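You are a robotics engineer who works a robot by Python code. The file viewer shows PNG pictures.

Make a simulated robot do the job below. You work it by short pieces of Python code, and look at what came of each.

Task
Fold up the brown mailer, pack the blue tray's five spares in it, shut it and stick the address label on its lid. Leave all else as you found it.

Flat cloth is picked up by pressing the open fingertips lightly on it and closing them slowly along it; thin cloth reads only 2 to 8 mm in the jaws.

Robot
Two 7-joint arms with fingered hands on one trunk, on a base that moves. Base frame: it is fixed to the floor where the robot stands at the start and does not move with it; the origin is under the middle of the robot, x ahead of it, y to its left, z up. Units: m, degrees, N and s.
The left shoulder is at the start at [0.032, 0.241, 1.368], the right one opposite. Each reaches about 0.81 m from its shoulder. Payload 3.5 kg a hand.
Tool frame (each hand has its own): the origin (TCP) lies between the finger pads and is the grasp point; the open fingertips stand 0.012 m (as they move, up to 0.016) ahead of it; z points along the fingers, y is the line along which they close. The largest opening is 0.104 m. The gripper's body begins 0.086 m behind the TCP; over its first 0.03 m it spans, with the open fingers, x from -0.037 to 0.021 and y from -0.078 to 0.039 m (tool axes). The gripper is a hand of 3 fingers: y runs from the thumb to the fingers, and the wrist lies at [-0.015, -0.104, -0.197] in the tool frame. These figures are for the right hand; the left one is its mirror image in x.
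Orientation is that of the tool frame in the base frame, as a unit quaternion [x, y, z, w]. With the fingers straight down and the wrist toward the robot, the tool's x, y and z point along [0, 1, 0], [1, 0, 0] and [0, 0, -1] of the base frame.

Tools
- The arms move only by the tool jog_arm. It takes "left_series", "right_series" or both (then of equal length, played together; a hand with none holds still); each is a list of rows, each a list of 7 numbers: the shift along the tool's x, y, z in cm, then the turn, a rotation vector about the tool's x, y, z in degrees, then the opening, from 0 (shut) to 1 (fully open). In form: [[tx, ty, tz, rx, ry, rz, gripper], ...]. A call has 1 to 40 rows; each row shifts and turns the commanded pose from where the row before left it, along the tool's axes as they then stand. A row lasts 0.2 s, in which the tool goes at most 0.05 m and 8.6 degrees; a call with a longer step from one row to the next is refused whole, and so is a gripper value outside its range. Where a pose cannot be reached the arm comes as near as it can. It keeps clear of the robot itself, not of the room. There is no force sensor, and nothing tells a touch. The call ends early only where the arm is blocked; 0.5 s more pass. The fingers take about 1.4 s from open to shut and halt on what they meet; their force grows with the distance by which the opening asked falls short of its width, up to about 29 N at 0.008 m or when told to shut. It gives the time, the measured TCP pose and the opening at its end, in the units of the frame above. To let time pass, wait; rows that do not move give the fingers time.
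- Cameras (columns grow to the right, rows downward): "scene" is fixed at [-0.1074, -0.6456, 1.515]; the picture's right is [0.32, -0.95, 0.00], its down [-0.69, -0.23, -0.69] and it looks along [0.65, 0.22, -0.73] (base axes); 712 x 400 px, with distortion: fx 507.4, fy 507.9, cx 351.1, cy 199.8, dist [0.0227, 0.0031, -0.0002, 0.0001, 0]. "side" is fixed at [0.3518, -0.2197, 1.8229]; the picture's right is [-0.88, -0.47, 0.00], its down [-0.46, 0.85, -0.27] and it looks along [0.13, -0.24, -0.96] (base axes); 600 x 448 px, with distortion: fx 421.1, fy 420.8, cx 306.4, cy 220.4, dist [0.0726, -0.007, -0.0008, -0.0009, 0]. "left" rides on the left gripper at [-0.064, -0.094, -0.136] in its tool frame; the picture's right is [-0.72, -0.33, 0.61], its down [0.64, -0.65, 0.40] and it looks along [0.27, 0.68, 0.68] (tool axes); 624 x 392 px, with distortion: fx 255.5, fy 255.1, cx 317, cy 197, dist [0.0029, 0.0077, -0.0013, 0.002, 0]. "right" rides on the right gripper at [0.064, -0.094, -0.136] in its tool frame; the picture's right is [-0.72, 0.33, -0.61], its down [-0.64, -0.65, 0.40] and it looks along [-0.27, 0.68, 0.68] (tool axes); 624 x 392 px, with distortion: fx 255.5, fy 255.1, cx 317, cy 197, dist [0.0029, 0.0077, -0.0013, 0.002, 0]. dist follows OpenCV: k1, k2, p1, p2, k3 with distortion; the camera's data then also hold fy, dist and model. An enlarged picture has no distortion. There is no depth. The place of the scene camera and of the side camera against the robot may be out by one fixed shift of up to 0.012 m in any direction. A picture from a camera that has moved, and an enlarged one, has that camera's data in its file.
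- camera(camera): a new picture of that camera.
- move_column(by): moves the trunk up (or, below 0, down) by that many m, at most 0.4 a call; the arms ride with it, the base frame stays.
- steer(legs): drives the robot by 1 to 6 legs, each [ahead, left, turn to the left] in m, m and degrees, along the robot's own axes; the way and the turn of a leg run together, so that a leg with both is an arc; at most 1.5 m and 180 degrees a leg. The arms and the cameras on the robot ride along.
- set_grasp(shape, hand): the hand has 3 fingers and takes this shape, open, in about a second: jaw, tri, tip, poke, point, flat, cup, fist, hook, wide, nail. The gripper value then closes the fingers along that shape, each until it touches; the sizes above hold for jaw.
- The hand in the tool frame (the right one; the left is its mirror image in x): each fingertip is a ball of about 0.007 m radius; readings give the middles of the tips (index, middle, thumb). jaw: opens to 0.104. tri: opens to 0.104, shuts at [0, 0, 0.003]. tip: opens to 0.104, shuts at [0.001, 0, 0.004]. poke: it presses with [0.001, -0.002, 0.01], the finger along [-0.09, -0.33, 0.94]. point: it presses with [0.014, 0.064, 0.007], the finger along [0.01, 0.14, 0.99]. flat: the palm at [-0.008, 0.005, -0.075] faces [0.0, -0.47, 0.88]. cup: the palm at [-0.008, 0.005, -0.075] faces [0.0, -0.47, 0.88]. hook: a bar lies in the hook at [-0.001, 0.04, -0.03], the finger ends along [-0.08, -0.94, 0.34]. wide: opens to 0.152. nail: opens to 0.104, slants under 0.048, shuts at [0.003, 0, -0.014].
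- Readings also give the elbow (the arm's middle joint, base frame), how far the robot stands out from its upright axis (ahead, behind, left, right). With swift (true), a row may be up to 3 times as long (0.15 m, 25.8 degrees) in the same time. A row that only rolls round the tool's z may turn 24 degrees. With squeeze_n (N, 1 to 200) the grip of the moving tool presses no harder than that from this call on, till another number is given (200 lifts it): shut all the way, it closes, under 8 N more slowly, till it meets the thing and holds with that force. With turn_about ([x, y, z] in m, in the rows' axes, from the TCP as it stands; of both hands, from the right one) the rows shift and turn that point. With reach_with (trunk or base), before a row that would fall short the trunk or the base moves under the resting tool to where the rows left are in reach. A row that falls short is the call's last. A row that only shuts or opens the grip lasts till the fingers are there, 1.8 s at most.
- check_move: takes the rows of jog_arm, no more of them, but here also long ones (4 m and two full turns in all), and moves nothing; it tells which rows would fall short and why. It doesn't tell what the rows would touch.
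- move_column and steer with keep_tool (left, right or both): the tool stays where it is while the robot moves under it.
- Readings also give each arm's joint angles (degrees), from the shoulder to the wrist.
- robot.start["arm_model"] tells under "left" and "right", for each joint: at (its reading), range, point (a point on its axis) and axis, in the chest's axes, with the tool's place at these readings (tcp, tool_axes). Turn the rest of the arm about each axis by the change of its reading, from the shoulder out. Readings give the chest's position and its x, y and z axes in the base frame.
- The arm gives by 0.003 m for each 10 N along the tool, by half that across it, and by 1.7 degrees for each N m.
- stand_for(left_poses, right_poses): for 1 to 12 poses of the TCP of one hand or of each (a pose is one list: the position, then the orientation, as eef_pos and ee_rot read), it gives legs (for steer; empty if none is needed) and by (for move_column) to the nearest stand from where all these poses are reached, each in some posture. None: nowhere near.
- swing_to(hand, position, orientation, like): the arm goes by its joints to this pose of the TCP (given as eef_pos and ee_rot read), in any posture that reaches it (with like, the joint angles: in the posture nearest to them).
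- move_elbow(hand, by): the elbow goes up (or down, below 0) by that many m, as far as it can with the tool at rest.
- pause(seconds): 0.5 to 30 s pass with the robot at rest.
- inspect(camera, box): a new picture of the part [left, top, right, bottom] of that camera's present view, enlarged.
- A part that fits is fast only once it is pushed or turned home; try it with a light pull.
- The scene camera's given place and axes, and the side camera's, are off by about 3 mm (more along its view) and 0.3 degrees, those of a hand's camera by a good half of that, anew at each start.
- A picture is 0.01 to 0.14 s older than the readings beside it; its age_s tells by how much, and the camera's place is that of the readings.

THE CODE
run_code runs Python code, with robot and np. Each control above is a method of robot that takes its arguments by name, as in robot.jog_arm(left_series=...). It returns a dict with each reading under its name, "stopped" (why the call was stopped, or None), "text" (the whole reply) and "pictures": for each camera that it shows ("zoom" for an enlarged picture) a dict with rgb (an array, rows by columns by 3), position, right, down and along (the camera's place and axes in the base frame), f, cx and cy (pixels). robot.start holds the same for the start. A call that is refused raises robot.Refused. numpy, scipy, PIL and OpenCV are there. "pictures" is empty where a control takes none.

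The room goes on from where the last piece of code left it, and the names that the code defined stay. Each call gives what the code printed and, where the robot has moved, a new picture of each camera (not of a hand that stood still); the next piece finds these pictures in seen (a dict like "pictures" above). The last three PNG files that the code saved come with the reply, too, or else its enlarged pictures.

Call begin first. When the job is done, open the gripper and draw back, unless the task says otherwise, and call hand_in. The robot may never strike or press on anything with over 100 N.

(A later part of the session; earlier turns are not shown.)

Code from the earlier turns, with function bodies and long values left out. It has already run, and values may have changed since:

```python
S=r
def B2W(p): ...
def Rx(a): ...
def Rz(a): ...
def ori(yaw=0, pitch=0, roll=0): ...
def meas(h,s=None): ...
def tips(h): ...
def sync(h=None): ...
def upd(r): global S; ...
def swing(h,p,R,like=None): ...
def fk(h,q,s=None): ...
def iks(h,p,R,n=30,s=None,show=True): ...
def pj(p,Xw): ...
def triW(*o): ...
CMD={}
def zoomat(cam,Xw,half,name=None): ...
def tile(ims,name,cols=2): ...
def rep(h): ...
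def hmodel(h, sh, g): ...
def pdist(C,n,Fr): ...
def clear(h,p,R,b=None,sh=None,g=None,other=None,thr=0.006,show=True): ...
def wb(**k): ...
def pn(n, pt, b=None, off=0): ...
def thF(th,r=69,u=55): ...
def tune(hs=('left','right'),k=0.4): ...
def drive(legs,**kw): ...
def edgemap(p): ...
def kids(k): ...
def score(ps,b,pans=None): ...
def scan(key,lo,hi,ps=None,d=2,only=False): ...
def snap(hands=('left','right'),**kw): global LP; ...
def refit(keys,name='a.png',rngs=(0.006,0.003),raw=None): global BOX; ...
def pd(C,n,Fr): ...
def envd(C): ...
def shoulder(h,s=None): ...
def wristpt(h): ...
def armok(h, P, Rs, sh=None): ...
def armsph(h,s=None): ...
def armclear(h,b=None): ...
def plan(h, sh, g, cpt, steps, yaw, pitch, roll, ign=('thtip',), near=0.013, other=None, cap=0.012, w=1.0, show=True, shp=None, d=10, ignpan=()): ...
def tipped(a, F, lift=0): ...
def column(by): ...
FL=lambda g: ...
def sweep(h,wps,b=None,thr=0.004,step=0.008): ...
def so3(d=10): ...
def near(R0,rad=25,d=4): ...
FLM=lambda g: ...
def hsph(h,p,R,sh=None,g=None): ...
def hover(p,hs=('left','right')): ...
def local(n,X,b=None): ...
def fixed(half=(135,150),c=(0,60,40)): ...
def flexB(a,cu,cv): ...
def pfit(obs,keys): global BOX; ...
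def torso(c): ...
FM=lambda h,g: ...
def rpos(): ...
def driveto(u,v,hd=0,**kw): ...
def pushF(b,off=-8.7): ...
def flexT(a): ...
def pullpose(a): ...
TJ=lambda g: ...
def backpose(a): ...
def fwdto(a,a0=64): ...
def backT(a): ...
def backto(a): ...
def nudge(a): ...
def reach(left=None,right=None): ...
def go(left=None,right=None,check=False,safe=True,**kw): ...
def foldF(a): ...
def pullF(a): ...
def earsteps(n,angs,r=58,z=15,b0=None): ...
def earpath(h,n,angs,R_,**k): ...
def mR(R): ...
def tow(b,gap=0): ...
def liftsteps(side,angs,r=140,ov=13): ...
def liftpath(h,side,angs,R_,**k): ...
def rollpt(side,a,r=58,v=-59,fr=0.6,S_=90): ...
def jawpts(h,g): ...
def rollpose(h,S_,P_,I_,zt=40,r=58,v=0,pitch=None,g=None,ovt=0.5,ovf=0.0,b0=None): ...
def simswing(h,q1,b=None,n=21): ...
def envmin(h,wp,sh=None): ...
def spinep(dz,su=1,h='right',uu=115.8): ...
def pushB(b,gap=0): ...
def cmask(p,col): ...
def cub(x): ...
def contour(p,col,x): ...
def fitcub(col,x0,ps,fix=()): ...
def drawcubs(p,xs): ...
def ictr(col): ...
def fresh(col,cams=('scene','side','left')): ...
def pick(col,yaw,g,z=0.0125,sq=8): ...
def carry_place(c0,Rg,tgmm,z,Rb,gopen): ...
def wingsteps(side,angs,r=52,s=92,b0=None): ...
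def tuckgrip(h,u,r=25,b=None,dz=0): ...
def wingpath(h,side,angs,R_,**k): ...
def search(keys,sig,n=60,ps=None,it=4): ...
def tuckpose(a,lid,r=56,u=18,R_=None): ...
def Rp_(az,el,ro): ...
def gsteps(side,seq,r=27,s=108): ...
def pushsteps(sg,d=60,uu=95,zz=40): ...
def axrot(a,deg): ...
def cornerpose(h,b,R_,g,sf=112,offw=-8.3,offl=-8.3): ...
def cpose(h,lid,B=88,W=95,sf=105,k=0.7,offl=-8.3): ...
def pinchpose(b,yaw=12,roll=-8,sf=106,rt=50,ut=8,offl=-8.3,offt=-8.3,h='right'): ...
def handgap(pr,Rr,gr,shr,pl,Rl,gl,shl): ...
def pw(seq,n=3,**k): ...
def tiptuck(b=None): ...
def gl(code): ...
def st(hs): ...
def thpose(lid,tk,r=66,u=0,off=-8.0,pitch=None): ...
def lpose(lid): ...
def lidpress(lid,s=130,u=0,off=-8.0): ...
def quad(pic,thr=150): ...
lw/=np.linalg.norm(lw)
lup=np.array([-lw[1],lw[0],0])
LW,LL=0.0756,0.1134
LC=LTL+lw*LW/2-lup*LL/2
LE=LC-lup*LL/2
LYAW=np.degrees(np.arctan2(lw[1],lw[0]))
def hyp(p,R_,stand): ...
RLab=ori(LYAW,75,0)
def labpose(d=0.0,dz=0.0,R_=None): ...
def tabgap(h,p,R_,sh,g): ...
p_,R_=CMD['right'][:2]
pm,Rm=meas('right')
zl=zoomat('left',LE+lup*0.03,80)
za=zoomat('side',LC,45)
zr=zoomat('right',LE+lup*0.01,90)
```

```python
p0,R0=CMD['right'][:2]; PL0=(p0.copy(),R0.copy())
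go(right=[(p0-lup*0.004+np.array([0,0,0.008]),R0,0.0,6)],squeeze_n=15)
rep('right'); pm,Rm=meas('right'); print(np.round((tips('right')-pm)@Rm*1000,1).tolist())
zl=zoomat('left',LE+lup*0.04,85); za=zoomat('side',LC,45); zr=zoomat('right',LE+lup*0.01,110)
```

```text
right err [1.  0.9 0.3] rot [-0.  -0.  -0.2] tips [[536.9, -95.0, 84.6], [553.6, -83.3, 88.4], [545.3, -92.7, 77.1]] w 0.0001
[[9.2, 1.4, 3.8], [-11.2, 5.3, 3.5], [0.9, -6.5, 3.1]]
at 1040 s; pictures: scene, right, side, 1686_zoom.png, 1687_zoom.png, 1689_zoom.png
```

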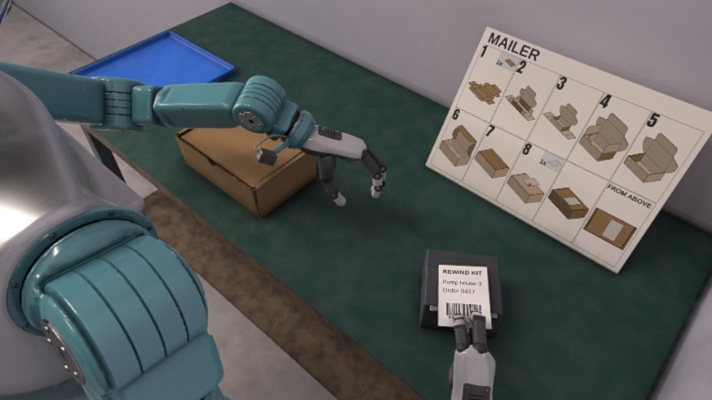

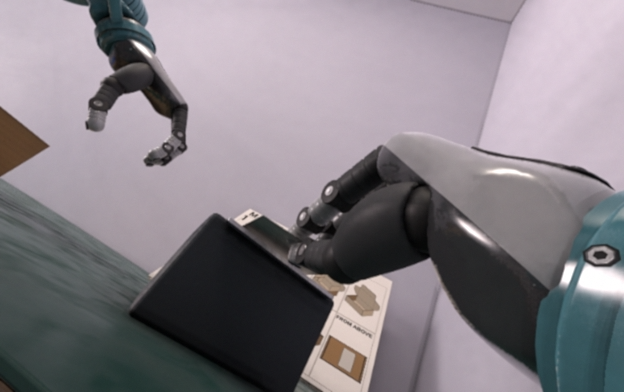

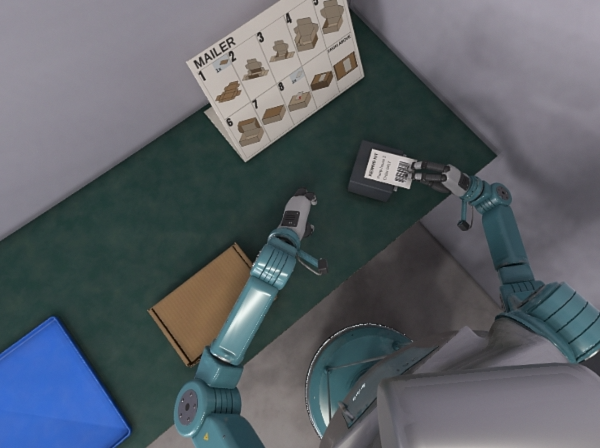

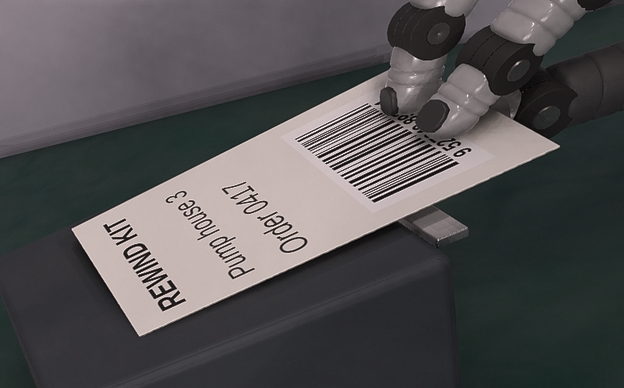

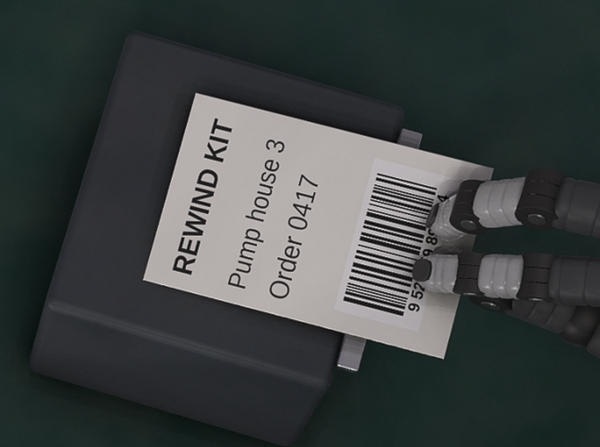

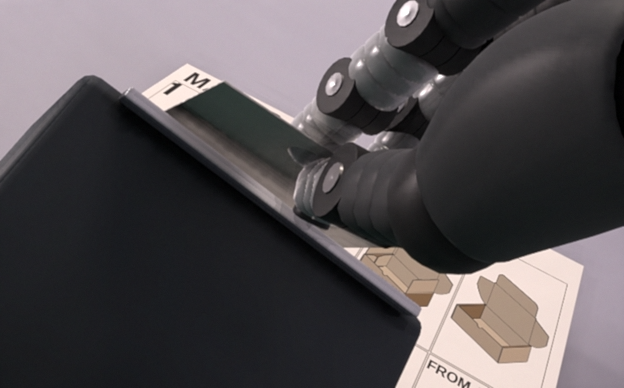

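```python
p0,R0=CMD['right'][:2]
go(right=[(p0+np.array([0,0,0.002]),R0,0.0,4)],squeeze_n=7)
pm,Rm=meas('right'); print(np.round((tips('right')-pm)@Rm*1000,1).tolist())
zl=zoomat('left',LE+lup*0.04,85); za=zoomat('side',LC,45); zb=zoomat('scene',LC,85)
for z_ in (zl,za,zb): print(quad(z_,135).tolist())
```

```text
[[5.2, 4.4, 3.9], [-11.5, 3.8, 3.0], [0.9, -6.5, 3.1]]
[[542.0, 130.0], [500.0, 109.0], [429.0, 139.0], [391.0, 134.0], [396.0, 125.0], [372.0, 115.0], [372.0, 82.0], [384.0, 75.0], [77.0, 237.0], [122.0, 330.0]]
[[202.0, 86.0], [140.0, 260.0], [436.0, 349.0], [451.0, 302.0], [420.0, 285.0], [407.0, 289.0], [416.0, 282.0], [411.0, 270.0], [349.0, 254.0], [408.0, 266.0], [352.0, 248.0], [407.0, 260.0], [354.0, 243.0], [408.0, 253.0], [359.0, 233.0], [374.0, 231.0], [362.0, 224.0], [415.0, 236.0], [363.0, 213.0], [416.0, 226.0], [366.0, 205.0], [415.0, 218.0], [425.0, 212.0], [371.0, 190.0], [427.0, 204.0], [413.0, 196.0], [435.0, 193.0], [378.0, 172.0], [437.0, 192.0], [459.0, 162.0], [468.0, 162.0]]
[[274.0, 70.0], [257.0, 309.0], [316.0, 318.0], [333.0, 287.0], [363.0, 285.0], [339.0, 268.0], [342.0, 231.0], [345.0, 265.0], [351.0, 231.0], [351.0, 266.0], [358.0, 267.0], [366.0, 233.0], [367.0, 274.0], [360.0, 280.0], [372.0, 235.0], [371.0, 278.0], [379.0, 246.0], [380.0, 302.0], [380.0, 237.0], [385.0, 274.0], [389.0, 239.0], [394.0, 260.0], [409.0, 263.0], [412.0, 241.0], [413.0, 266.0], [388.0, 279.0], [391.0, 299.0], [401.0, 275.0], [450.0, 283.0], [452.0, 314.0], [475.0, 345.0], [470.0, 101.0]]
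at 1042 s; pictures: scene, side, 1694_zoom.png, 1695_zoom.png, 1696_zoom.png
```

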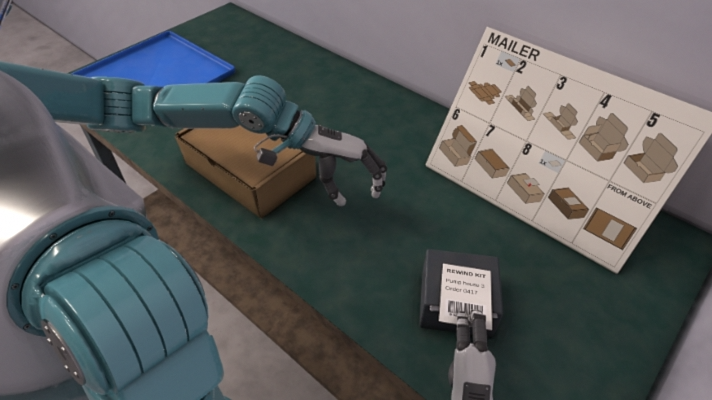

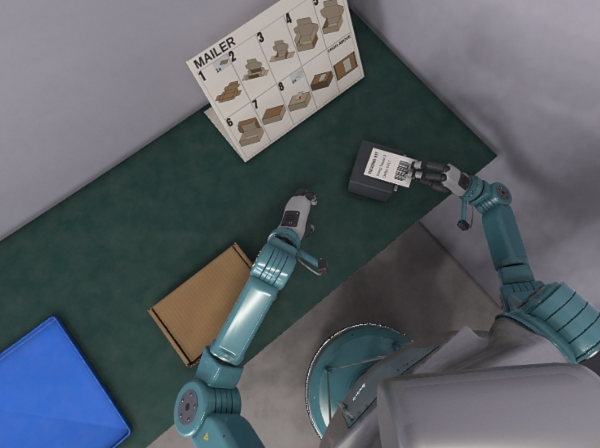

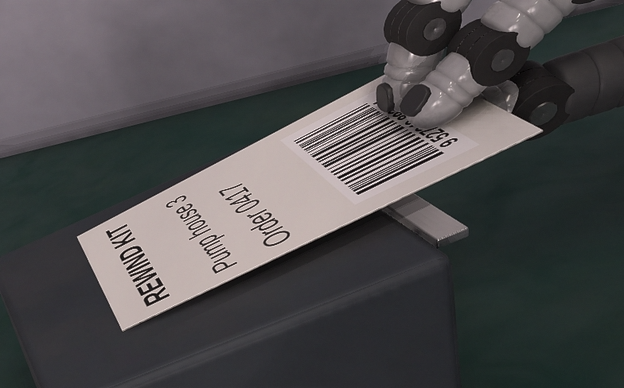

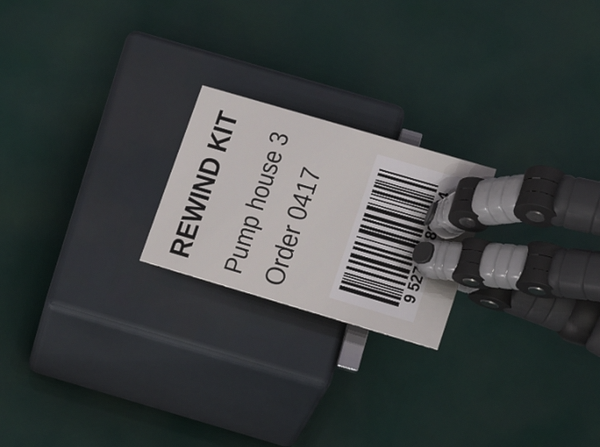

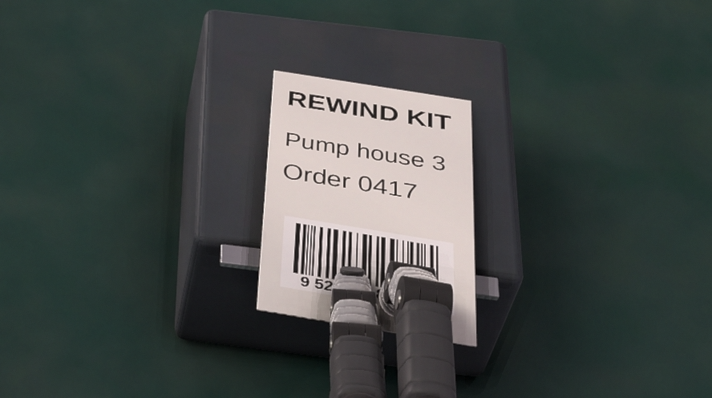

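```python
p0,R0=CMD['right'][:2]
go(right=[(p0+np.array([0,0,0.015]),R0,0.0,5),(p0+np.array([0,0,0.045]),R0,0.0,6)])
pm,Rm=meas('right'); print(np.round((tips('right')-pm)@Rm*1000,1).tolist())
Xc=LC+np.array([0,0,0.05])
zl=zoomat('left',Xc-lup*0.015,95); za=zoomat('side',Xc,45); zb=zoomat('scene',Xc,85)
for z_ in (zl,za,zb): print(len(quad(z_,135)))
```

```text
[[5.1, 4.6, 3.9], [-10.8, 4.2, 2.8], [0.9, -6.5, 3.1]]
12
30
24
at 1044 s; pictures: scene, right, side, 1701_zoom.png, 1702_zoom.png, 1703_zoom.png
```

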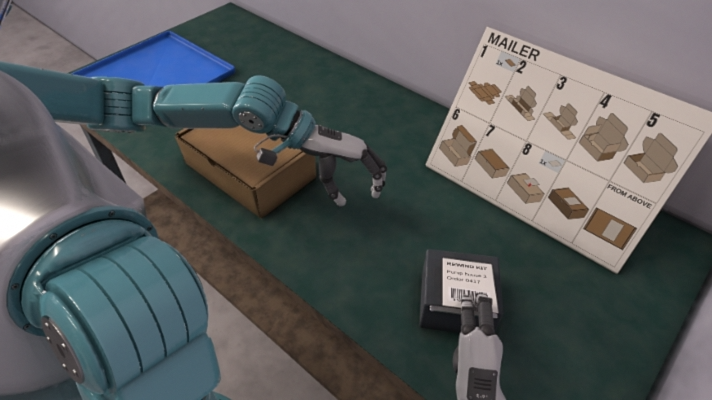

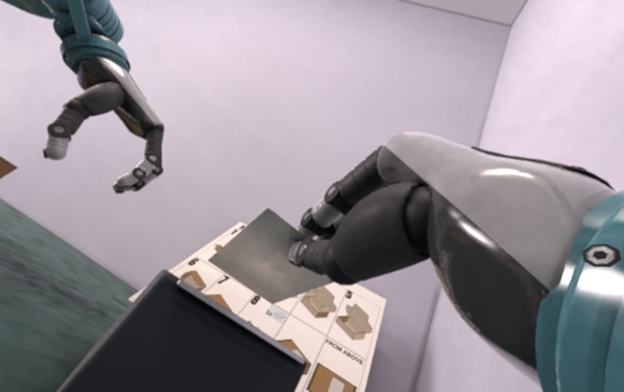

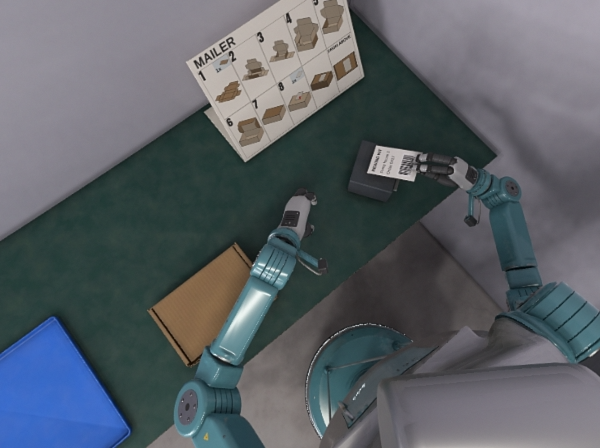

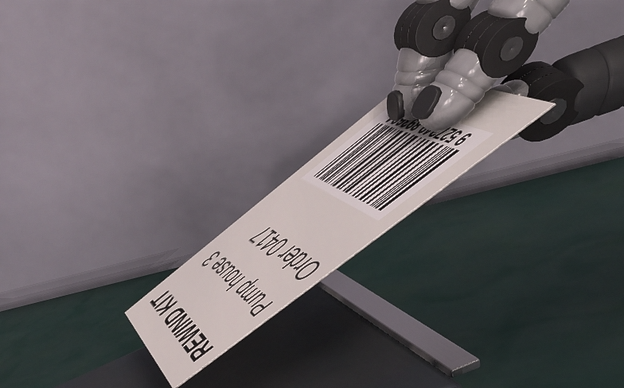

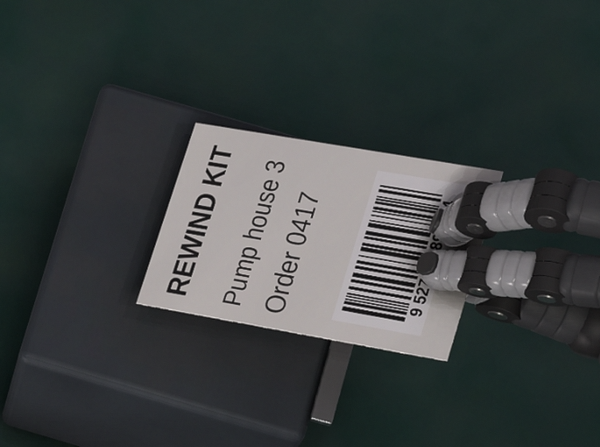

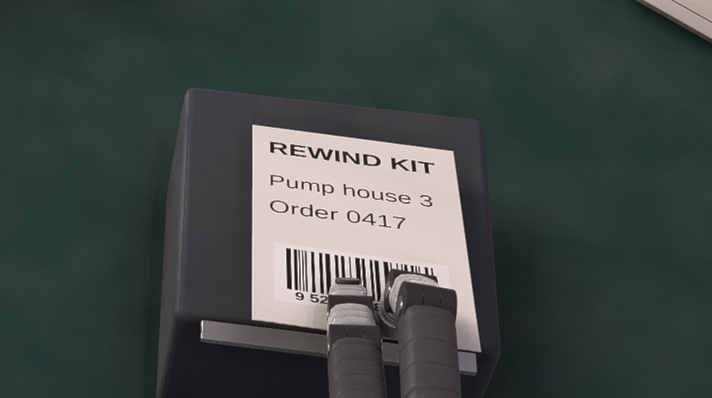

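```python
from scipy.optimize import least_squares
from scipy.spatial.transform import Rotation as ROT
LCOR={'TL':(-LW/2,LL/2,0),'TR':(LW/2,LL/2,0),'BL':(-LW/2,-LL/2,0),'BR':(LW/2,-LL/2,0)}
def labfit(obs,c0,R0_):
    def res(x):
        R_=ROT.from_rotvec(x[3:]).as_matrix()@R0_
        return np.concatenate([pj(p_,x[:3]+R_@np.array(LCOR[k_]))[0]-np.array(xy) for p_,k_,xy in obs])
    s_=least_squares(res,np.r_[c0,0,0,0]); R_=ROT.from_rotvec(s_.x[3:]).as_matrix()@R0_
    print('rms px',round(np.sqrt(np.mean(s_.fun**2)),2),'c',np.round(s_.x[:3]*1000,1),'yaw,pitch,roll',np.round(ROT.from_matrix(R_).as_euler('ZXY',degrees=True),1))
    return s_.x[:3],R_
obs=[(za,'TL',(137,303)),(za,'TR',(195,123)),(za,'BL',(447,361)),(za,'BR',(504,172)),(zb,'TL',(252,125)),(zb,'TR',(454,151)),(zb,'BL',(251,320)),(zb,'BR',(481,352)),(zl,'TR',(124,313)),(zl,'BL',(556,103))]
cL,RL_=labfit(obs,Xc,Rz(LYAW))
for k_ in LCOR: print(k_,np.round((cL+RL_@np.array(LCOR[k_]))*1000,1))
print('tips in label',np.round((tips('right')-cL)@RL_*1000,1).tolist())
```

```text
rms px 1.95 c [520.9 -56.7 117.1] yaw,pitch,roll [ 32.  -17.5  -0.1]
TL [460.2 -30.9 100. ]
TR [524.3   9.2 100.1]
BL [ 517.5 -122.6  134.1]
BR [581.6 -82.5 134.3]
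tips in label [[-4.8, -44.2, 2.9], [11.1, -44.9, 2.6], [-0.5, -44.4, -8.2]]
at 1044 s; pictures: none, as the robot has not moved
```

```python
pm,Rm=meas('right'); LT_c=Rm.T@(cL-pm); LT_R=Rm.T@RL_; print(LT_c,np.round(LT_R,3).tolist())
LIDZ=lambda X: None
def labtarget(pitch,lift=0.0,du=20.0,dv=-1.0):
    # label pose with its far edge over its place on the lid, sloping up toward the robot by pitch
    b_=wb(); o=pn('lid',(0,157),b_,-1.5); es=pn('lid',(0,1157),b_,-1.5)-o; eu=pn('lid',(1000,157),b_,-1.5)-o; n_=np.cross(eu,-es)
    Rl=np.c_[eu,-es,n_]
    sC=76.4-dv
    far=o+eu*du/1000+es*(sC/1000-LL/2)+n_*(lift+0.0004)
    R_=Rl@Rx(-pitch)
    return far-R_@np.array([0,LL/2,0]),R_
def handfor(c,R_): 
    Rt=R_@LT_R.T; return c-Rt@LT_c,Rt
for pit in (17,10):
    c_,R_=labtarget(pit); p_,Rt=handfor(c_,R_)
    print(pit,np.round(c_*1000,1),np.round(p_*1000,1),np.round(Rt,2).tolist(),clear('right',p_,Rt,None,'jaw',0.0,thr=0.012,show=False),tabgap('right',p_,Rt,'jaw',0.1))
    for stand in [(-0.15,-0.55,0,0),(-0.1,-0.56,0,0),(-0.2,-0.55,0,0)]:
        ph,Rh,back=hyp(p_,Rt,stand); r_=iks('right',ph,Rh,n=10,show=False)
        print('  ',stand,[(round(m),np.round(q).astype(int).tolist(),np.round(back(e)*1000).astype(int).tolist()) for m,q,e in r_[:2]])
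print(S['right_joint angles'])
```

```text
[-0.0005 -0.0004  0.0478] [[-1.0, -0.019, -0.005], [-0.004, -0.046, 0.999], [-0.019, 0.999, 0.046]]
17 [  6.3 -40.8  97. ] [  7.  -87.4 107.6] [[-1.0, -0.0, -0.02], [-0.03, 0.21, 0.98], [0.0, 0.98, -0.21]] [('F', 'th1', -3.3), ('lid', 'th1', 2.9), ('tuck', 'th1', 3.9)] (52, 'cam', [-55.0, -252.0, 39.0])
   (-0.15, -0.55, 0, 0) [(40, [-4, 21, -34, 104, 54, 49, -50], [187, -519, 121]), (35, [-6, 19, -32, 104, -129, -47, 132], [177, -527, 120])]
   (-0.1, -0.56, 0, 0) [(37, [-1, 14, -38, 100, -127, -49, 125], [199, -514, 110]), (37, [-1, 14, -37, 100, 52, 48, -54], [196, -516, 109])]
   (-0.2, -0.55, 0, 0) [(39, [-6, 29, -31, 105, 57, 50, -45], [174, -523, 137]), (35, [-13, 12, -13, 105, 28, 37, -24], [98, -563, 121])]
10 [  6.3 -42.2  90.2] [  7.  -89.7  95. ] [[-1.0, -0.0, -0.02], [-0.02, 0.09, 1.0], [-0.0, 1.0, -0.09]] [('F', 'th1', -9.5), ('lid', 'th1', -8.4), ('tuck', 'th1', -7.9)] (31, 'wrist0', [26.0, -237.0, 45.0])
   (-0.15, -0.55, 0, 0) [(46, [1, 23, -41, 93, 50, 62, -44], [193, -492, 120]), (28, [-1, 20, -36, 93, -136, -59, 140], [177, -506, 117])]
   (-0.1, -0.56, 0, 0) [(39, [5, 16, -44, 89, 48, 62, -47], [204, -488, 109]), (31, [4, 15, -42, 89, -133, -61, 134], [199, -493, 108])]
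   (-0.2, -0.55, 0, 0) [(49, [0, 30, -39, 95, 53, 63, -39], [176, -496, 135]), (35, [-10, 12, -15, 95, 22, 50, -18], [96, -545, 116])]
[-3.8, 17.7, 35.0, 87.1, 136.8, -70.7, -102.4]
at 1044 s; pictures: none, as the robot has not moved
```

```python
def handfor2(c,R_,extra=0):
    # hand pitched nose-down by extra degrees against the label, about the pinch
    p_,Rt=handfor(c,R_); pin=p_+Rt@np.array([0,-0.001,0.0035])
    R2=axrot(R_[:,0],-extra)@Rt
    return pin-R2@np.array([0,-0.001,0.0035]),R2
for pit,extra in ((20,0),(22,0),(20,5),(17,8)):
    c_,R_=labtarget(pit); p_,Rt=handfor2(c_,R_,extra)
    print(pit,extra,np.round(p_*1000,1),round(np.degrees(np.arcsin(-Rt[2,2]))),clear('right',p_,Rt,None,'jaw',0.1,thr=0.015,show=False))
c_,R_=labtarget(22); pP,RP=handfor2(c_,R_,0)
STAND=(-0.16,-0.55)
dlt=np.r_[rpos()[0]-np.array(STAND),0]
p0,R0=CMD['right'][:2]
wr_=[(p0+np.array([0,0,0.05]),R0,0.0),(pP+dlt+np.array([0,0,0.07]),RP,0.0)]
wl_=[(np.array([0.2,-0.03,0.2]),ori(-45,10,15),0.45),(np.array([0.11,-0.01,0.19]),ori(-45,10,15),0.45)]
print(wr_[1][0]); sweep('left',wl_)
print(go(left=wl_,right=wr_,check=True))
print(iks('right',*wr_[1][:2]))
```

```text
20 0 [  7.  -86.  112.8] 15 [('F', 'th1', 1.9), ('lid', 'th1', 7.4), ('tuck', 'th1', 8.5)]
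22 0 [  7.  -84.8 116.3] 17 [('F', 'th1', 6.7), ('lid', 'th1', 11.7), ('tuck', 'th1', 13.0)]
20 5 [  7.  -85.8 113.1] 20 [('F', 'th1', 5.8), ('lid', 'th1', 10.4), ('tuck', 'th1', 11.9)]
17 8 [  7.  -87.1 108. ] 20 [('F', 'th1', 0.9), ('lid', 'th1', 5.4), ('tuck', 'th1', 6.8)]
[ 0.3318 -0.0608  0.1863]
sweep {}
["right hand would fall short: row 5 (row 5: the arm would meet the robot's body; short by 0.045 m and 7.0 degrees; another posture of the arm reaches the last pose; with reach_with the robot looks for a place from which the rows are in reach)"]
False
  margin 18 [ -10   19  -25  126 -103  -30  104] elbow [ 492 -521  124]
  margin 18 [ -13   11  -19  126 -113  -22  110] elbow [ 456 -538  120]
  margin 18 [ -13   12  -19  126 -112  -22  110] elbow [ 458 -537  120]
  margin 18 [ 16  44 -59 126 -85 -65 100] elbow [ 598 -410  174]
  margin 18 [ 17  45 -61 126  96  67 -79] elbow [ 601 -404  178]
[(np.float64(18.31850835076098), array([  -9.9396,   18.7107,  -24.512 ,  125.6815, -103.459 ,  -30.0245,  103.9561]), array([ 0.4924, -0.5209,  0.1236])), (np.float64(18.315253458498262), array([ -13.0356,   11.1707,  -18.8473,  125.6847, -112.7775,  -21.7669,  110.1129]), array([ 0.4562, -0.5382,  0.1198])), (np.float64(18.314266221811835), array([ -12.8822,   11.6063,  -19.1535,  125.6857, -112.0932,  -22.222 ,  109.605 ]), array([ 0.4584, -0.5373,  0.1199])), (np.float64(18.31376260911935), array([ 15.5478,  43.874 , -58.6603, 125.6862, -85.1003, -65.3063, 100.4354]), array([ 0.5982, -0.41  ,  0.1745])), (np.float64(18.310158704223866), array([ 17.288 ,  44.5947, -60.7395, 125.6898,  95.5029,  66.8486, -79.4208]), array([ 0.6008, -0.4042,  0.1777])), (np.float64(18.310019143065873), array([-16.4924,  -2.1305, -10.313 , 125.69  ,  24.946 ,  10.604 , -32.8027]), array([ 0.3906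, -0.5558,  0.1219])), (np.float64(18.30994773519315), array([-15.8943,   0.8826, -12.1452, 125.6901,  40.0291,  12.3824, -46.7383]), array([ 0.4055, -0.5532,  0.1205])), (np.float64(18.30974637491633), array([ -14.0632,    8.0057,  -16.6868,  125.6903, -118.5051,  -18.5556,  114.5715]), array([ 0.4407, -0.5439,  0.1193])), (np.float64(18.308574023708488), array([-14.6476,   5.9983, -15.3725, 125.6914,  56.922 ,  16.6345, -61.6499]), array([ 0.4309, -0.547 ,  0.1193])), (np.float64(18.308446628286404), array([-12.9528,  11.3928, -19.0116, 125.6916,  67.5937,  21.9944, -70.1748]), array([ 0.4573, -0.5377,  0.1198])), (np.float64(18.30331525997468), array([-16.8841,  -4.4245,  -8.9442, 125.6967,  10.6938,   9.8329, -19.4169]), array([ 0.3792, -0.5573,  0.1233])), (np.float64(18.299121423650917), array([-11.5119,  15.1749, -21.7573, 125.7009,  72.7527,  26.0494, -73.7764]), array([ 0.4756, -0.5297,  0.1213])), (np.float64(18.29631971744567), array([ -7.4066,  23.4496, -28.5989, 125.7037,  80.7561,  35.5745, -78.1419]), array([ 0.5143, -0.5072,  0.1281])), (np.float64(18.29450938208531), array([-16.2003,  -0.5706, -11.2585, 125.7055,  33.3138,  11.422 , -40.5813]), array([ 0.3983, -0.5546,  0.1211])), (np.float64(15.898052866624752), array([-17.2664,  -7.1019,  -7.3614, 125.6867,  -7.3612,   9.7539,  -2.3695]), array([ 0.366 , -0.5584,  0.1254])), (np.float64(5.723069143220496), array([-18.0628, -17.2769,  -1.4013, 125.6849, -54.4802,  15.7806,  40.9252]), array([ 0.3167, -0.5571,  0.1366])), (np.float64(2.0), array([ -18.0826,  -21.    ,    0.8295,  125.7101,  117.1092,  -19.1897, -132.0585]), array([ 0.2992, -0.5544,  0.142 ])), (np.float64(2.0), array([ -18.0858,  -21.    ,    0.8228,  125.6984,  117.1807,  -19.1951, -132.135 ]), array([ 0.2992, -0.5544,  0.142 ])), (np.float64(2.0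), array([-18.0816, -21.    ,   0.8262, 125.6979, -62.8342,  19.1863,  47.8821]), array([ 0.2992, -0.5544,  0.142 ])), (np.float64(2.0), array([ -18.0852,  -21.    ,    0.8236,  125.6988,  117.1754,  -19.1952, -132.1292]), array([ 0.2992, -0.5544,  0.142 ])), (np.float64(2.0), array([ -18.0852,  -21.    ,    0.8236,  125.6988,  117.1758,  -19.1953, -132.1297]), array([ 0.2992, -0.5544,  0.142 ]))]
at 1044 s; pictures: scene, side
```

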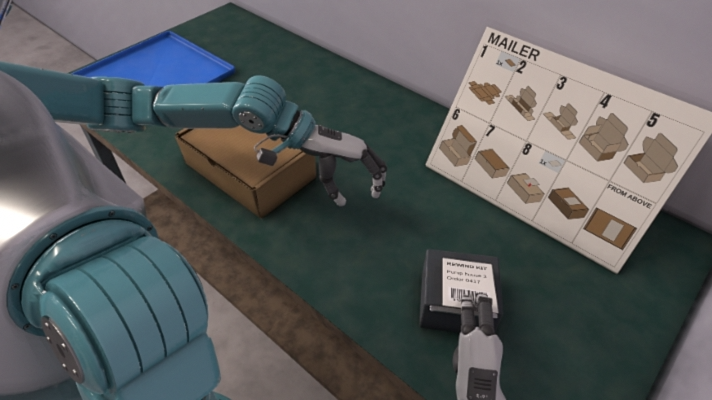

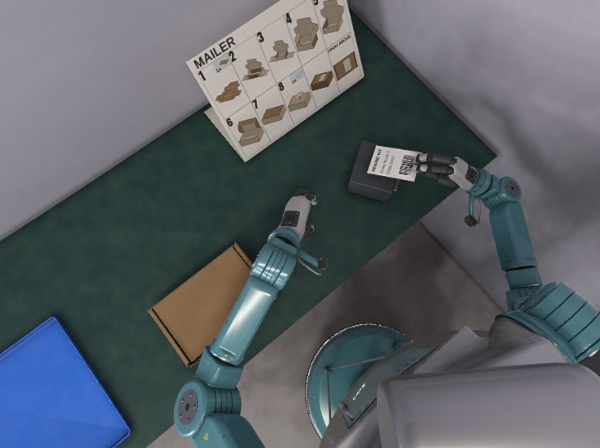

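```python
go(left=wl_,right=[wr_[0]+(4,),wr_[0]+(1,)])
pC=pP+dlt+np.array([0.02,0.02,0.07])
sol=iks('right',pC,RP,n=40,show=False)
sol=[s_ for s_ in sol if s_[1][5]>15 and 20<s_[1][4]<90]
sol.sort(key=lambda s_:abs(s_[1][1]-18))
q1=sol[0][1]; q0=np.array(S['right_joint angles']); print(np.round(q0),np.round(q1),sol[0][0])
for t_ in np.linspace(0,1,11):
    f_=fk('right',q0+(q1-q0)*t_); p_,R_=f_[0],f_[1]
    c_=p_+R_@LT_c; cs=np.array([c_+R_@LT_R@np.array(v_) for v_ in LCOR.values()])
    print(round(t_,1),np.round(p_*1000),'label zmin',round(cs[:,2].min()*1000),tabgap('right',p_,R_,'jaw',0)[0],handgap(p_,R_,0,'jaw',*CMD['left'][:2],0.45,'jaw')[0])
```

```text
[ -6.  20.  36.  97. 137. -64. -95.] [ -8.  18. -20. 124.  78.  26. -74.] 20.195518549201566
0.0 [546. -94. 181.] label zmin 152 106 403
0.1 [523. -70. 158.] label zmin 117 97 376
0.2 [500. -51. 137.] label zmin 88 91 352
0.3 [478. -36. 121.] label zmin 66 86 330
0.4 [458. -25. 111.] label zmin 52 84 310
0.5 [438. -18. 107.] label zmin 48 80 290
0.6 [418. -14. 110.] label zmin 51 79 269
0.7 [400. -14. 120.] label zmin 64 81 248
0.8 [382. -18. 137.] label zmin 85 88 229
0.9 [366. -27. 159.] label zmin 115 98 213
1.0 [352. -41. 186.] label zmin 152 112 201
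at 1047 s; pictures: scene, right, left, side
```

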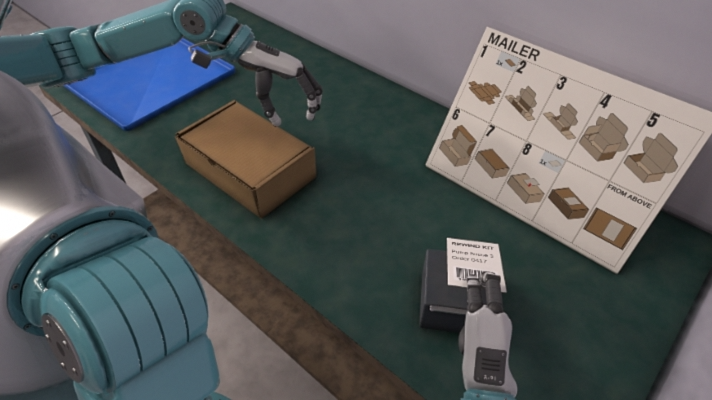

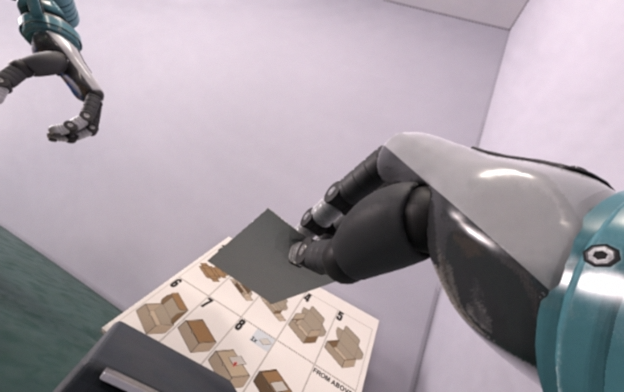

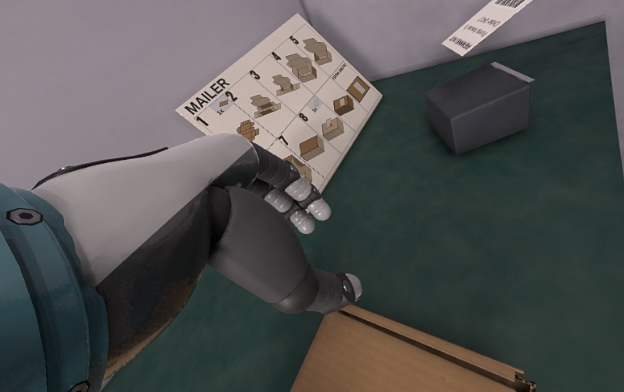

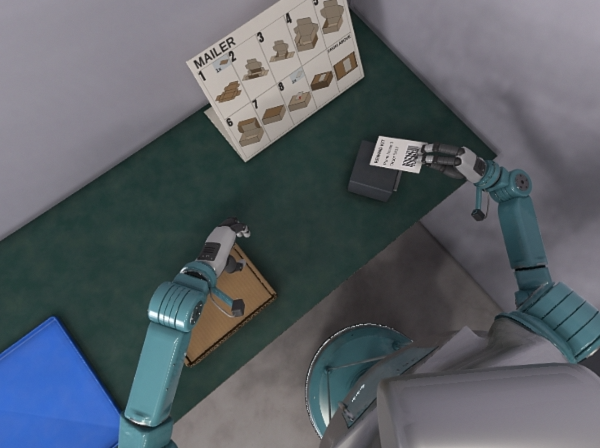

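```python
upd(robot.move_column(by=0.13)); sync(); print(S['stopped'],meas('right')[0],meas('left')[0])
pC=pP+dlt+np.array([0.02,0.02,0.20])
sol=iks('right',pC,RP,n=40,show=False)
sol=[s_ for s_ in sol if s_[1][5]>15 and 20<s_[1][4]<90]
sol.sort(key=lambda s_:abs(s_[1][1]-18))
q1=sol[0][1]; q0=np.array(S['right_joint angles']); print(np.round(q0),np.round(q1),sol[0][0])
for t_ in np.linspace(0,1,11):
    f_=fk('right',q0+(q1-q0)*t_); p_,R_=f_[0],f_[1]
    c_=p_+R_@LT_c; cs=np.array([c_+R_@LT_R@np.array(v_) for v_ in LCOR.values()])
    print(round(t_,1),np.round(p_*1000),'label zmin',round(cs[:,2].min()*1000),'vmax',round(cs[:,1].max()*1000),tabgap('right',p_,R_,'jaw',0)[0],handgap(p_,R_,0,'jaw',*CMD['left'][:2],0.45,'jaw')[0])
```

```text
None [ 0.5452 -0.0939  0.3092] [ 0.1104 -0.0096  0.3197]
[  5.   9.  47.  92. 116. -77. -85.] [ -6.  21. -23. 119.  85.  29. -77.] 25.333562836477128
0.0 [547. -94. 310.] label zmin 280 vmax 11 225 404
0.1 [533. -63. 305.] label zmin 268 vmax 40 229 383
0.2 [516. -37. 299.] label zmin 257 vmax 65 233 363
0.3 [497. -17. 295.] label zmin 248 vmax 84 237 342
0.4 [477.  -2. 291.] label zmin 242 vmax 97 239 321
0.5 [456.   6. 290.] label zmin 239 vmax 106 240 299
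0.6 [433.   9. 291.] label zmin 241 vmax 108 238 276
0.7 [411.   6. 294.] label zmin 246 vmax 105 236 254
0.8 [389.  -4. 300.] label zmin 255 vmax 95 236 232
0.9 [369. -20. 308.] label zmin 268 vmax 79 236 214
1.0 [352. -41. 316.] label zmin 282 vmax 58 238 201
at 1049 s; pictures: scene, right, left, side
```

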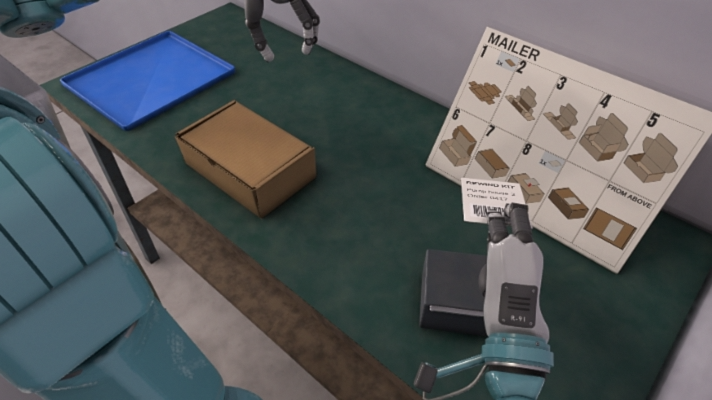

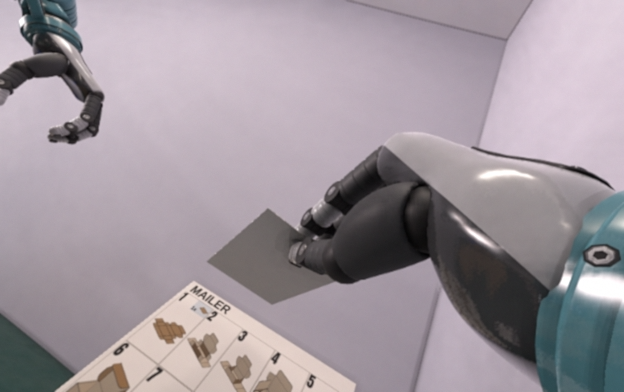

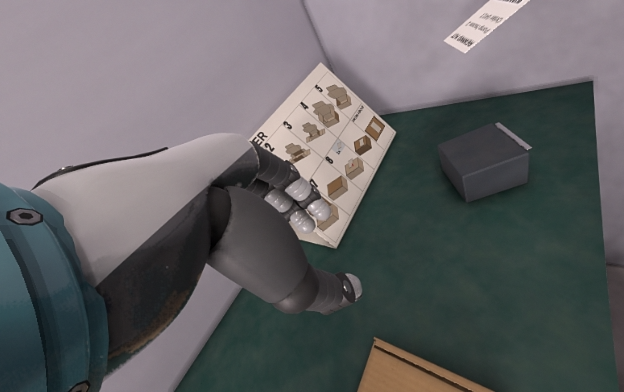

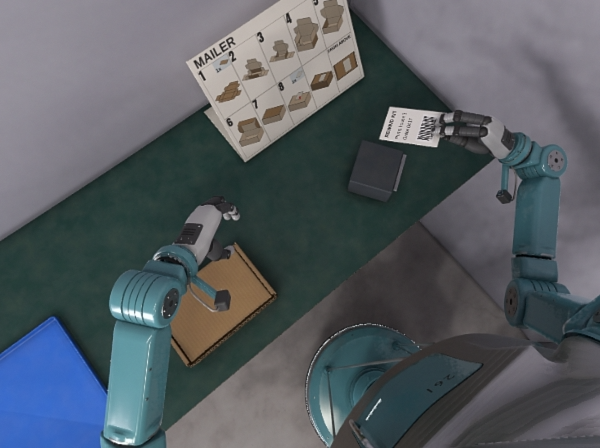

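```python
swing('right',pC,RP,like=[float(x) for x in q1]); sync()
print(S['stopped'],S['right_joint angles'],meas('right')[0])
pm,Rm=meas('right'); print(np.round((tips('right')-pm)@Rm*1000,1).tolist())
driveto(STAND[0],STAND[1],0); sync()
upd(robot.move_column(by=-0.11)); sync(); print(S['stopped'],meas('right')[0],meas('left')[0],S['right_joint angles'])
pm,Rm=meas('right'); print(np.round((tips('right')-pm)@Rm*1000,1).tolist())
```

```text
Traceback (most recent call last):
  File "code230", line 1, in <module>
    swing('right',pC,RP,like=[float(x) for x in q1]); sync()
    ~~~~~^^^^^^^^^^^^^^^^^^^^^^^^^^^^^^^^^^^^^^^^^^^
Refused: it found no way there; nothing moved
at 1049 s; pictures: scene, side
```

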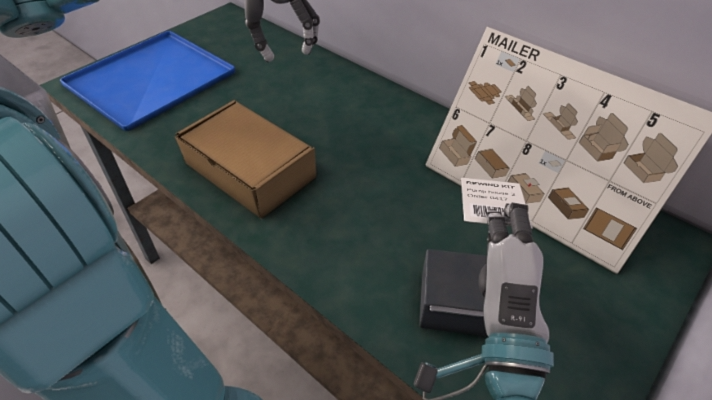

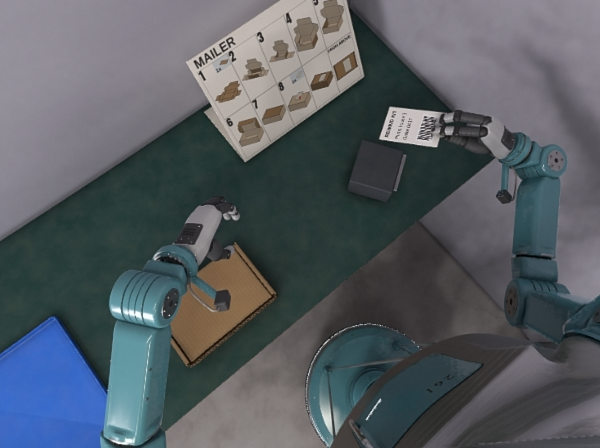

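```python
def simlab(q1):
    q0=np.array(S['right_joint angles']); zmin=9;vmax=-9;hg=999;umax=-9
    for t_ in np.linspace(0,1,15):
        f_=fk('right',q0+(q1-q0)*t_); p_,R_=f_[0],f_[1]
        c_=p_+R_@LT_c; cs=np.array([c_+R_@LT_R@np.array(v_) for v_ in LCOR.values()])
        zmin=min(zmin,cs[:,2].min()); vmax=max(vmax,cs[:,1].max()); hg=min(hg,handgap(p_,R_,0,'jaw',*CMD['left'][:2],0.45,'jaw')[0])
    return round(zmin*1000),round(vmax*1000),hg
done=False
for dd in ([0.02,0.02,0.20],[0.06,0.04,0.19],[0.10,0.06,0.18]):
    pC=pP+dlt+np.array(dd)
    sol=iks('right',pC,RP,n=50,show=False)
    sol=[s_ for s_ in sol if s_[1][5]>10 and 10<s_[1][4]<130]
    for tgt in (32,42):
        sol.sort(key=lambda s_:abs(s_[1][1]-tgt)); q1=sol[0][1]; r_=simlab(q1)
        print(dd,np.round(q1),np.round(sol[0][2],2),r_)
        if r_[0]>150 and r_[1]<180 and sol[0][2][0]<0.68:
            try:
                swing('right',pC,RP,like=[float(x) for x in q1]); done=True; break
            except robot.Refused as e: print('refused',e)
    if done: break
sync(); print(S['stopped'],S['right_joint angles'],meas('right')[0])
pm,Rm=meas('right'); print(np.round((tips('right')-pm)@Rm*1000,1).tolist())
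```

```text
[0.02, 0.02, 0.2] [ -6.  21. -23. 119.  85.  29. -77.] [ 0.51 -0.5   0.25] (239, 108, 201)
refused it found no way there; nothing moved
[0.02, 0.02, 0.2] [ 19.  45. -60. 119. 101.  63. -74.] [ 0.61 -0.41  0.32] (280, 159, 187)
refused it found no way there; nothing moved
[0.06, 0.04, 0.19] [ -2.  30. -23. 114.  85.  32. -67.] [ 0.55 -0.48  0.27] (242, 119, 237)
refused it found no way there; nothing moved
[0.06, 0.04, 0.19] [  77.   47. -129.  114.  121.   98.  -51.] [ 0.62 -0.28  0.45] (272, 170, 63)
None [72.0, 49.8, -123.2, 113.8, 118.7, 94.2, -53.2] [ 0.3926 -0.0196  0.3069]
[[6.3, 4.3, 4.6], [-11.2, 5.4, 4.1], [0.8, -6.3, 3.4]]
at 1054 s; pictures: scene, right, side
```

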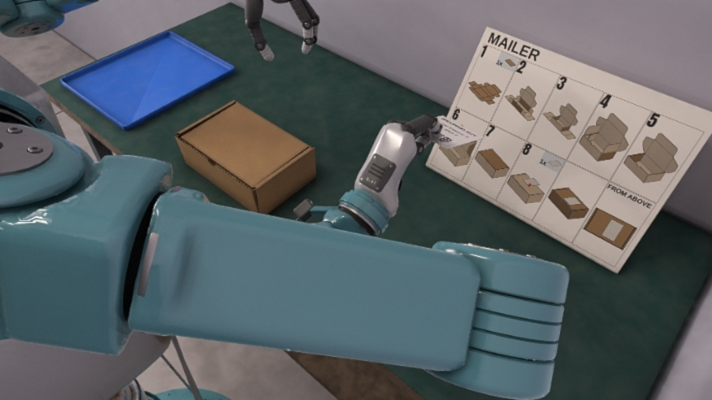

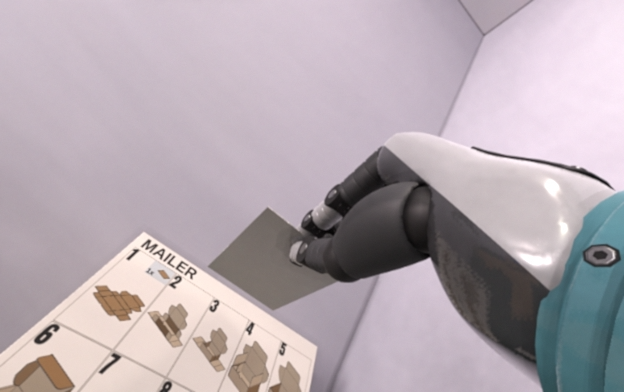

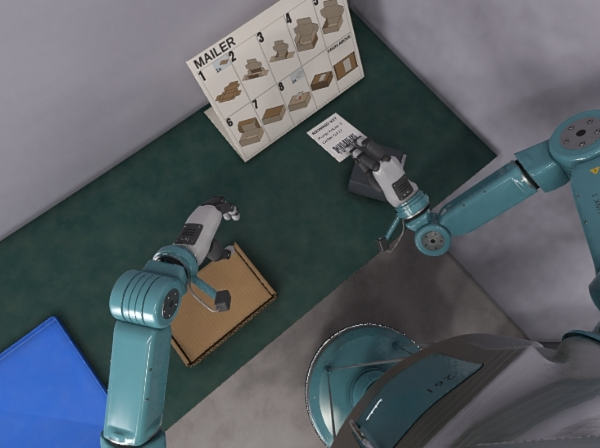

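```python
driveto(-0.18,-0.55,0); sync()
upd(robot.move_elbow(hand='right',by=-0.12)); sync(); print(S['stopped'],S['right_joint angles'],B2W(np.array(S['right_elbow'])))
upd(robot.move_column(by=-0.11)); sync(); print(S['stopped'],meas('right')[0],meas('left')[0],S['right_joint angles'])
pm,Rm=meas('right'); print(np.round((tips('right')-pm)@Rm*1000,1).tolist())
print(go(right=[(pP+np.array([0,0,0.04]),RP,0.0),(pP,RP,0.0),(pP+np.array([0,-0.04,0.015]),RP,0.0)],check=True))
```

```text
base [-182. -550.] -0.22394699116232175
None [15.5, 47.9, -51.4, 113.8, 98.4, 57.0, -65.8] [ 0.2724 -0.4464  0.3252]
None [ 0.0498 -0.0451  0.1985] [-0.2344 -0.0333  0.2126] [-0.7, 35.1, -26.8, 118.4, 86.5, 39.0, -67.6]
[[6.1, 3.9, 5.6], [-11.2, 5.4, 4.1], [0.4, -6.7, 2.1]]
['every row is in reach']
True
at 1061 s; pictures: scene, right, left, side
```

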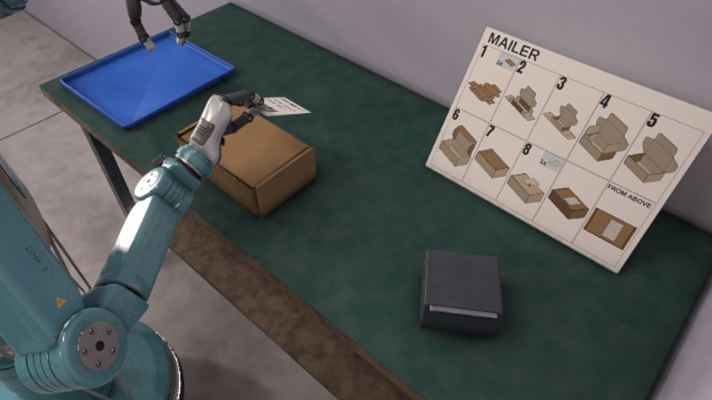

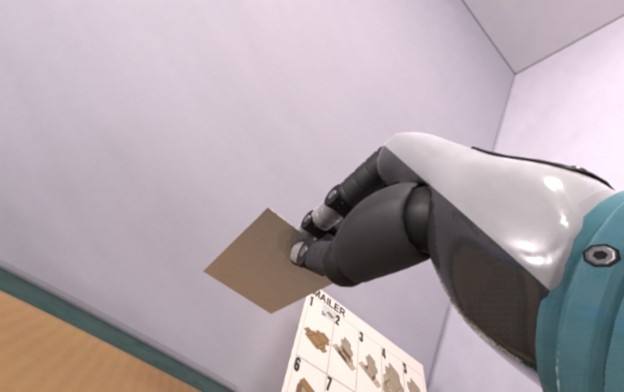

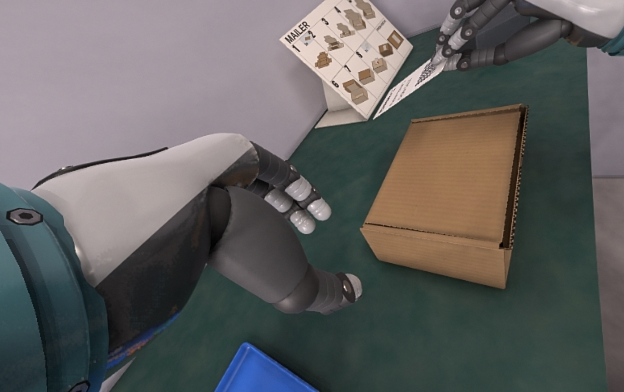

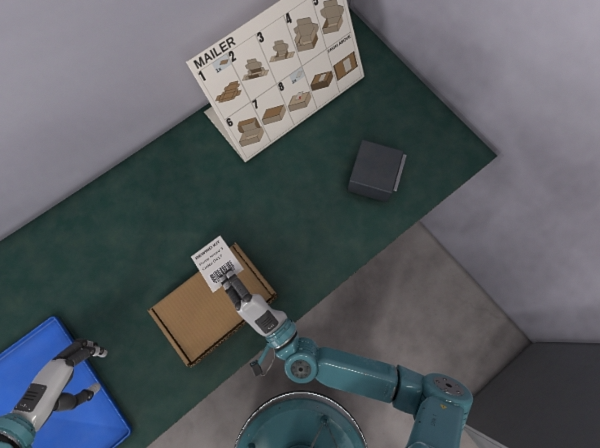

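```python
pm,Rm=meas('right'); Xc=pm+Rm@LT_c
snap(); refit(['u','v','th'],rngs=(0.004,0.002))
za=zoomat('side',Xc,35); zb=zoomat('scene',Xc,50); zr=zoomat('right',Xc,110); zl=zoomat('left',Xc,70)
tile([z_['rgb'] for z_ in (za,zb,zr,zl)],'b.png')
print([z_['rgb'].shape for z_ in (za,zb,zr,zl)])
for n_,z_ in zip('abrl',(za,zb,zr,zl)): print(n_,{k_:np.round(pj(z_,Xc+Rm@LT_R@np.array(v_))[0]).tolist() for k_,v_ in LCOR.items()})
```

```text
fit {'u': -13.2, 'v': -41.5, 'th': 0.5} n [758, 521, 863, 53] med 1.07
[(447, 600, 3), (398, 712, 3), (388, 624, 3), (388, 624, 3)]
a {'TL': [73.0, 168.0], 'TR': [319.0, -17.0], 'BL': [290.0, 487.0], 'BR': [550.0, 284.0]}
b {'TL': [418.0, 117.0], 'TR': [612.0, 226.0], 'BL': [99.0, 172.0], 'BR': [299.0, 293.0]}
r {'TL': [136.0, 179.0], 'TR': [316.0, 302.0], 'BL': [312.0, 29.0], 'BR': [547.0, 220.0]}
l {'TL': [138.0, 346.0], 'TR': [214.0, 224.0], 'BL': [465.0, 151.0], 'BR': [525.0, 16.0]}
at 1061 s; pictures: a.png, b.png
```

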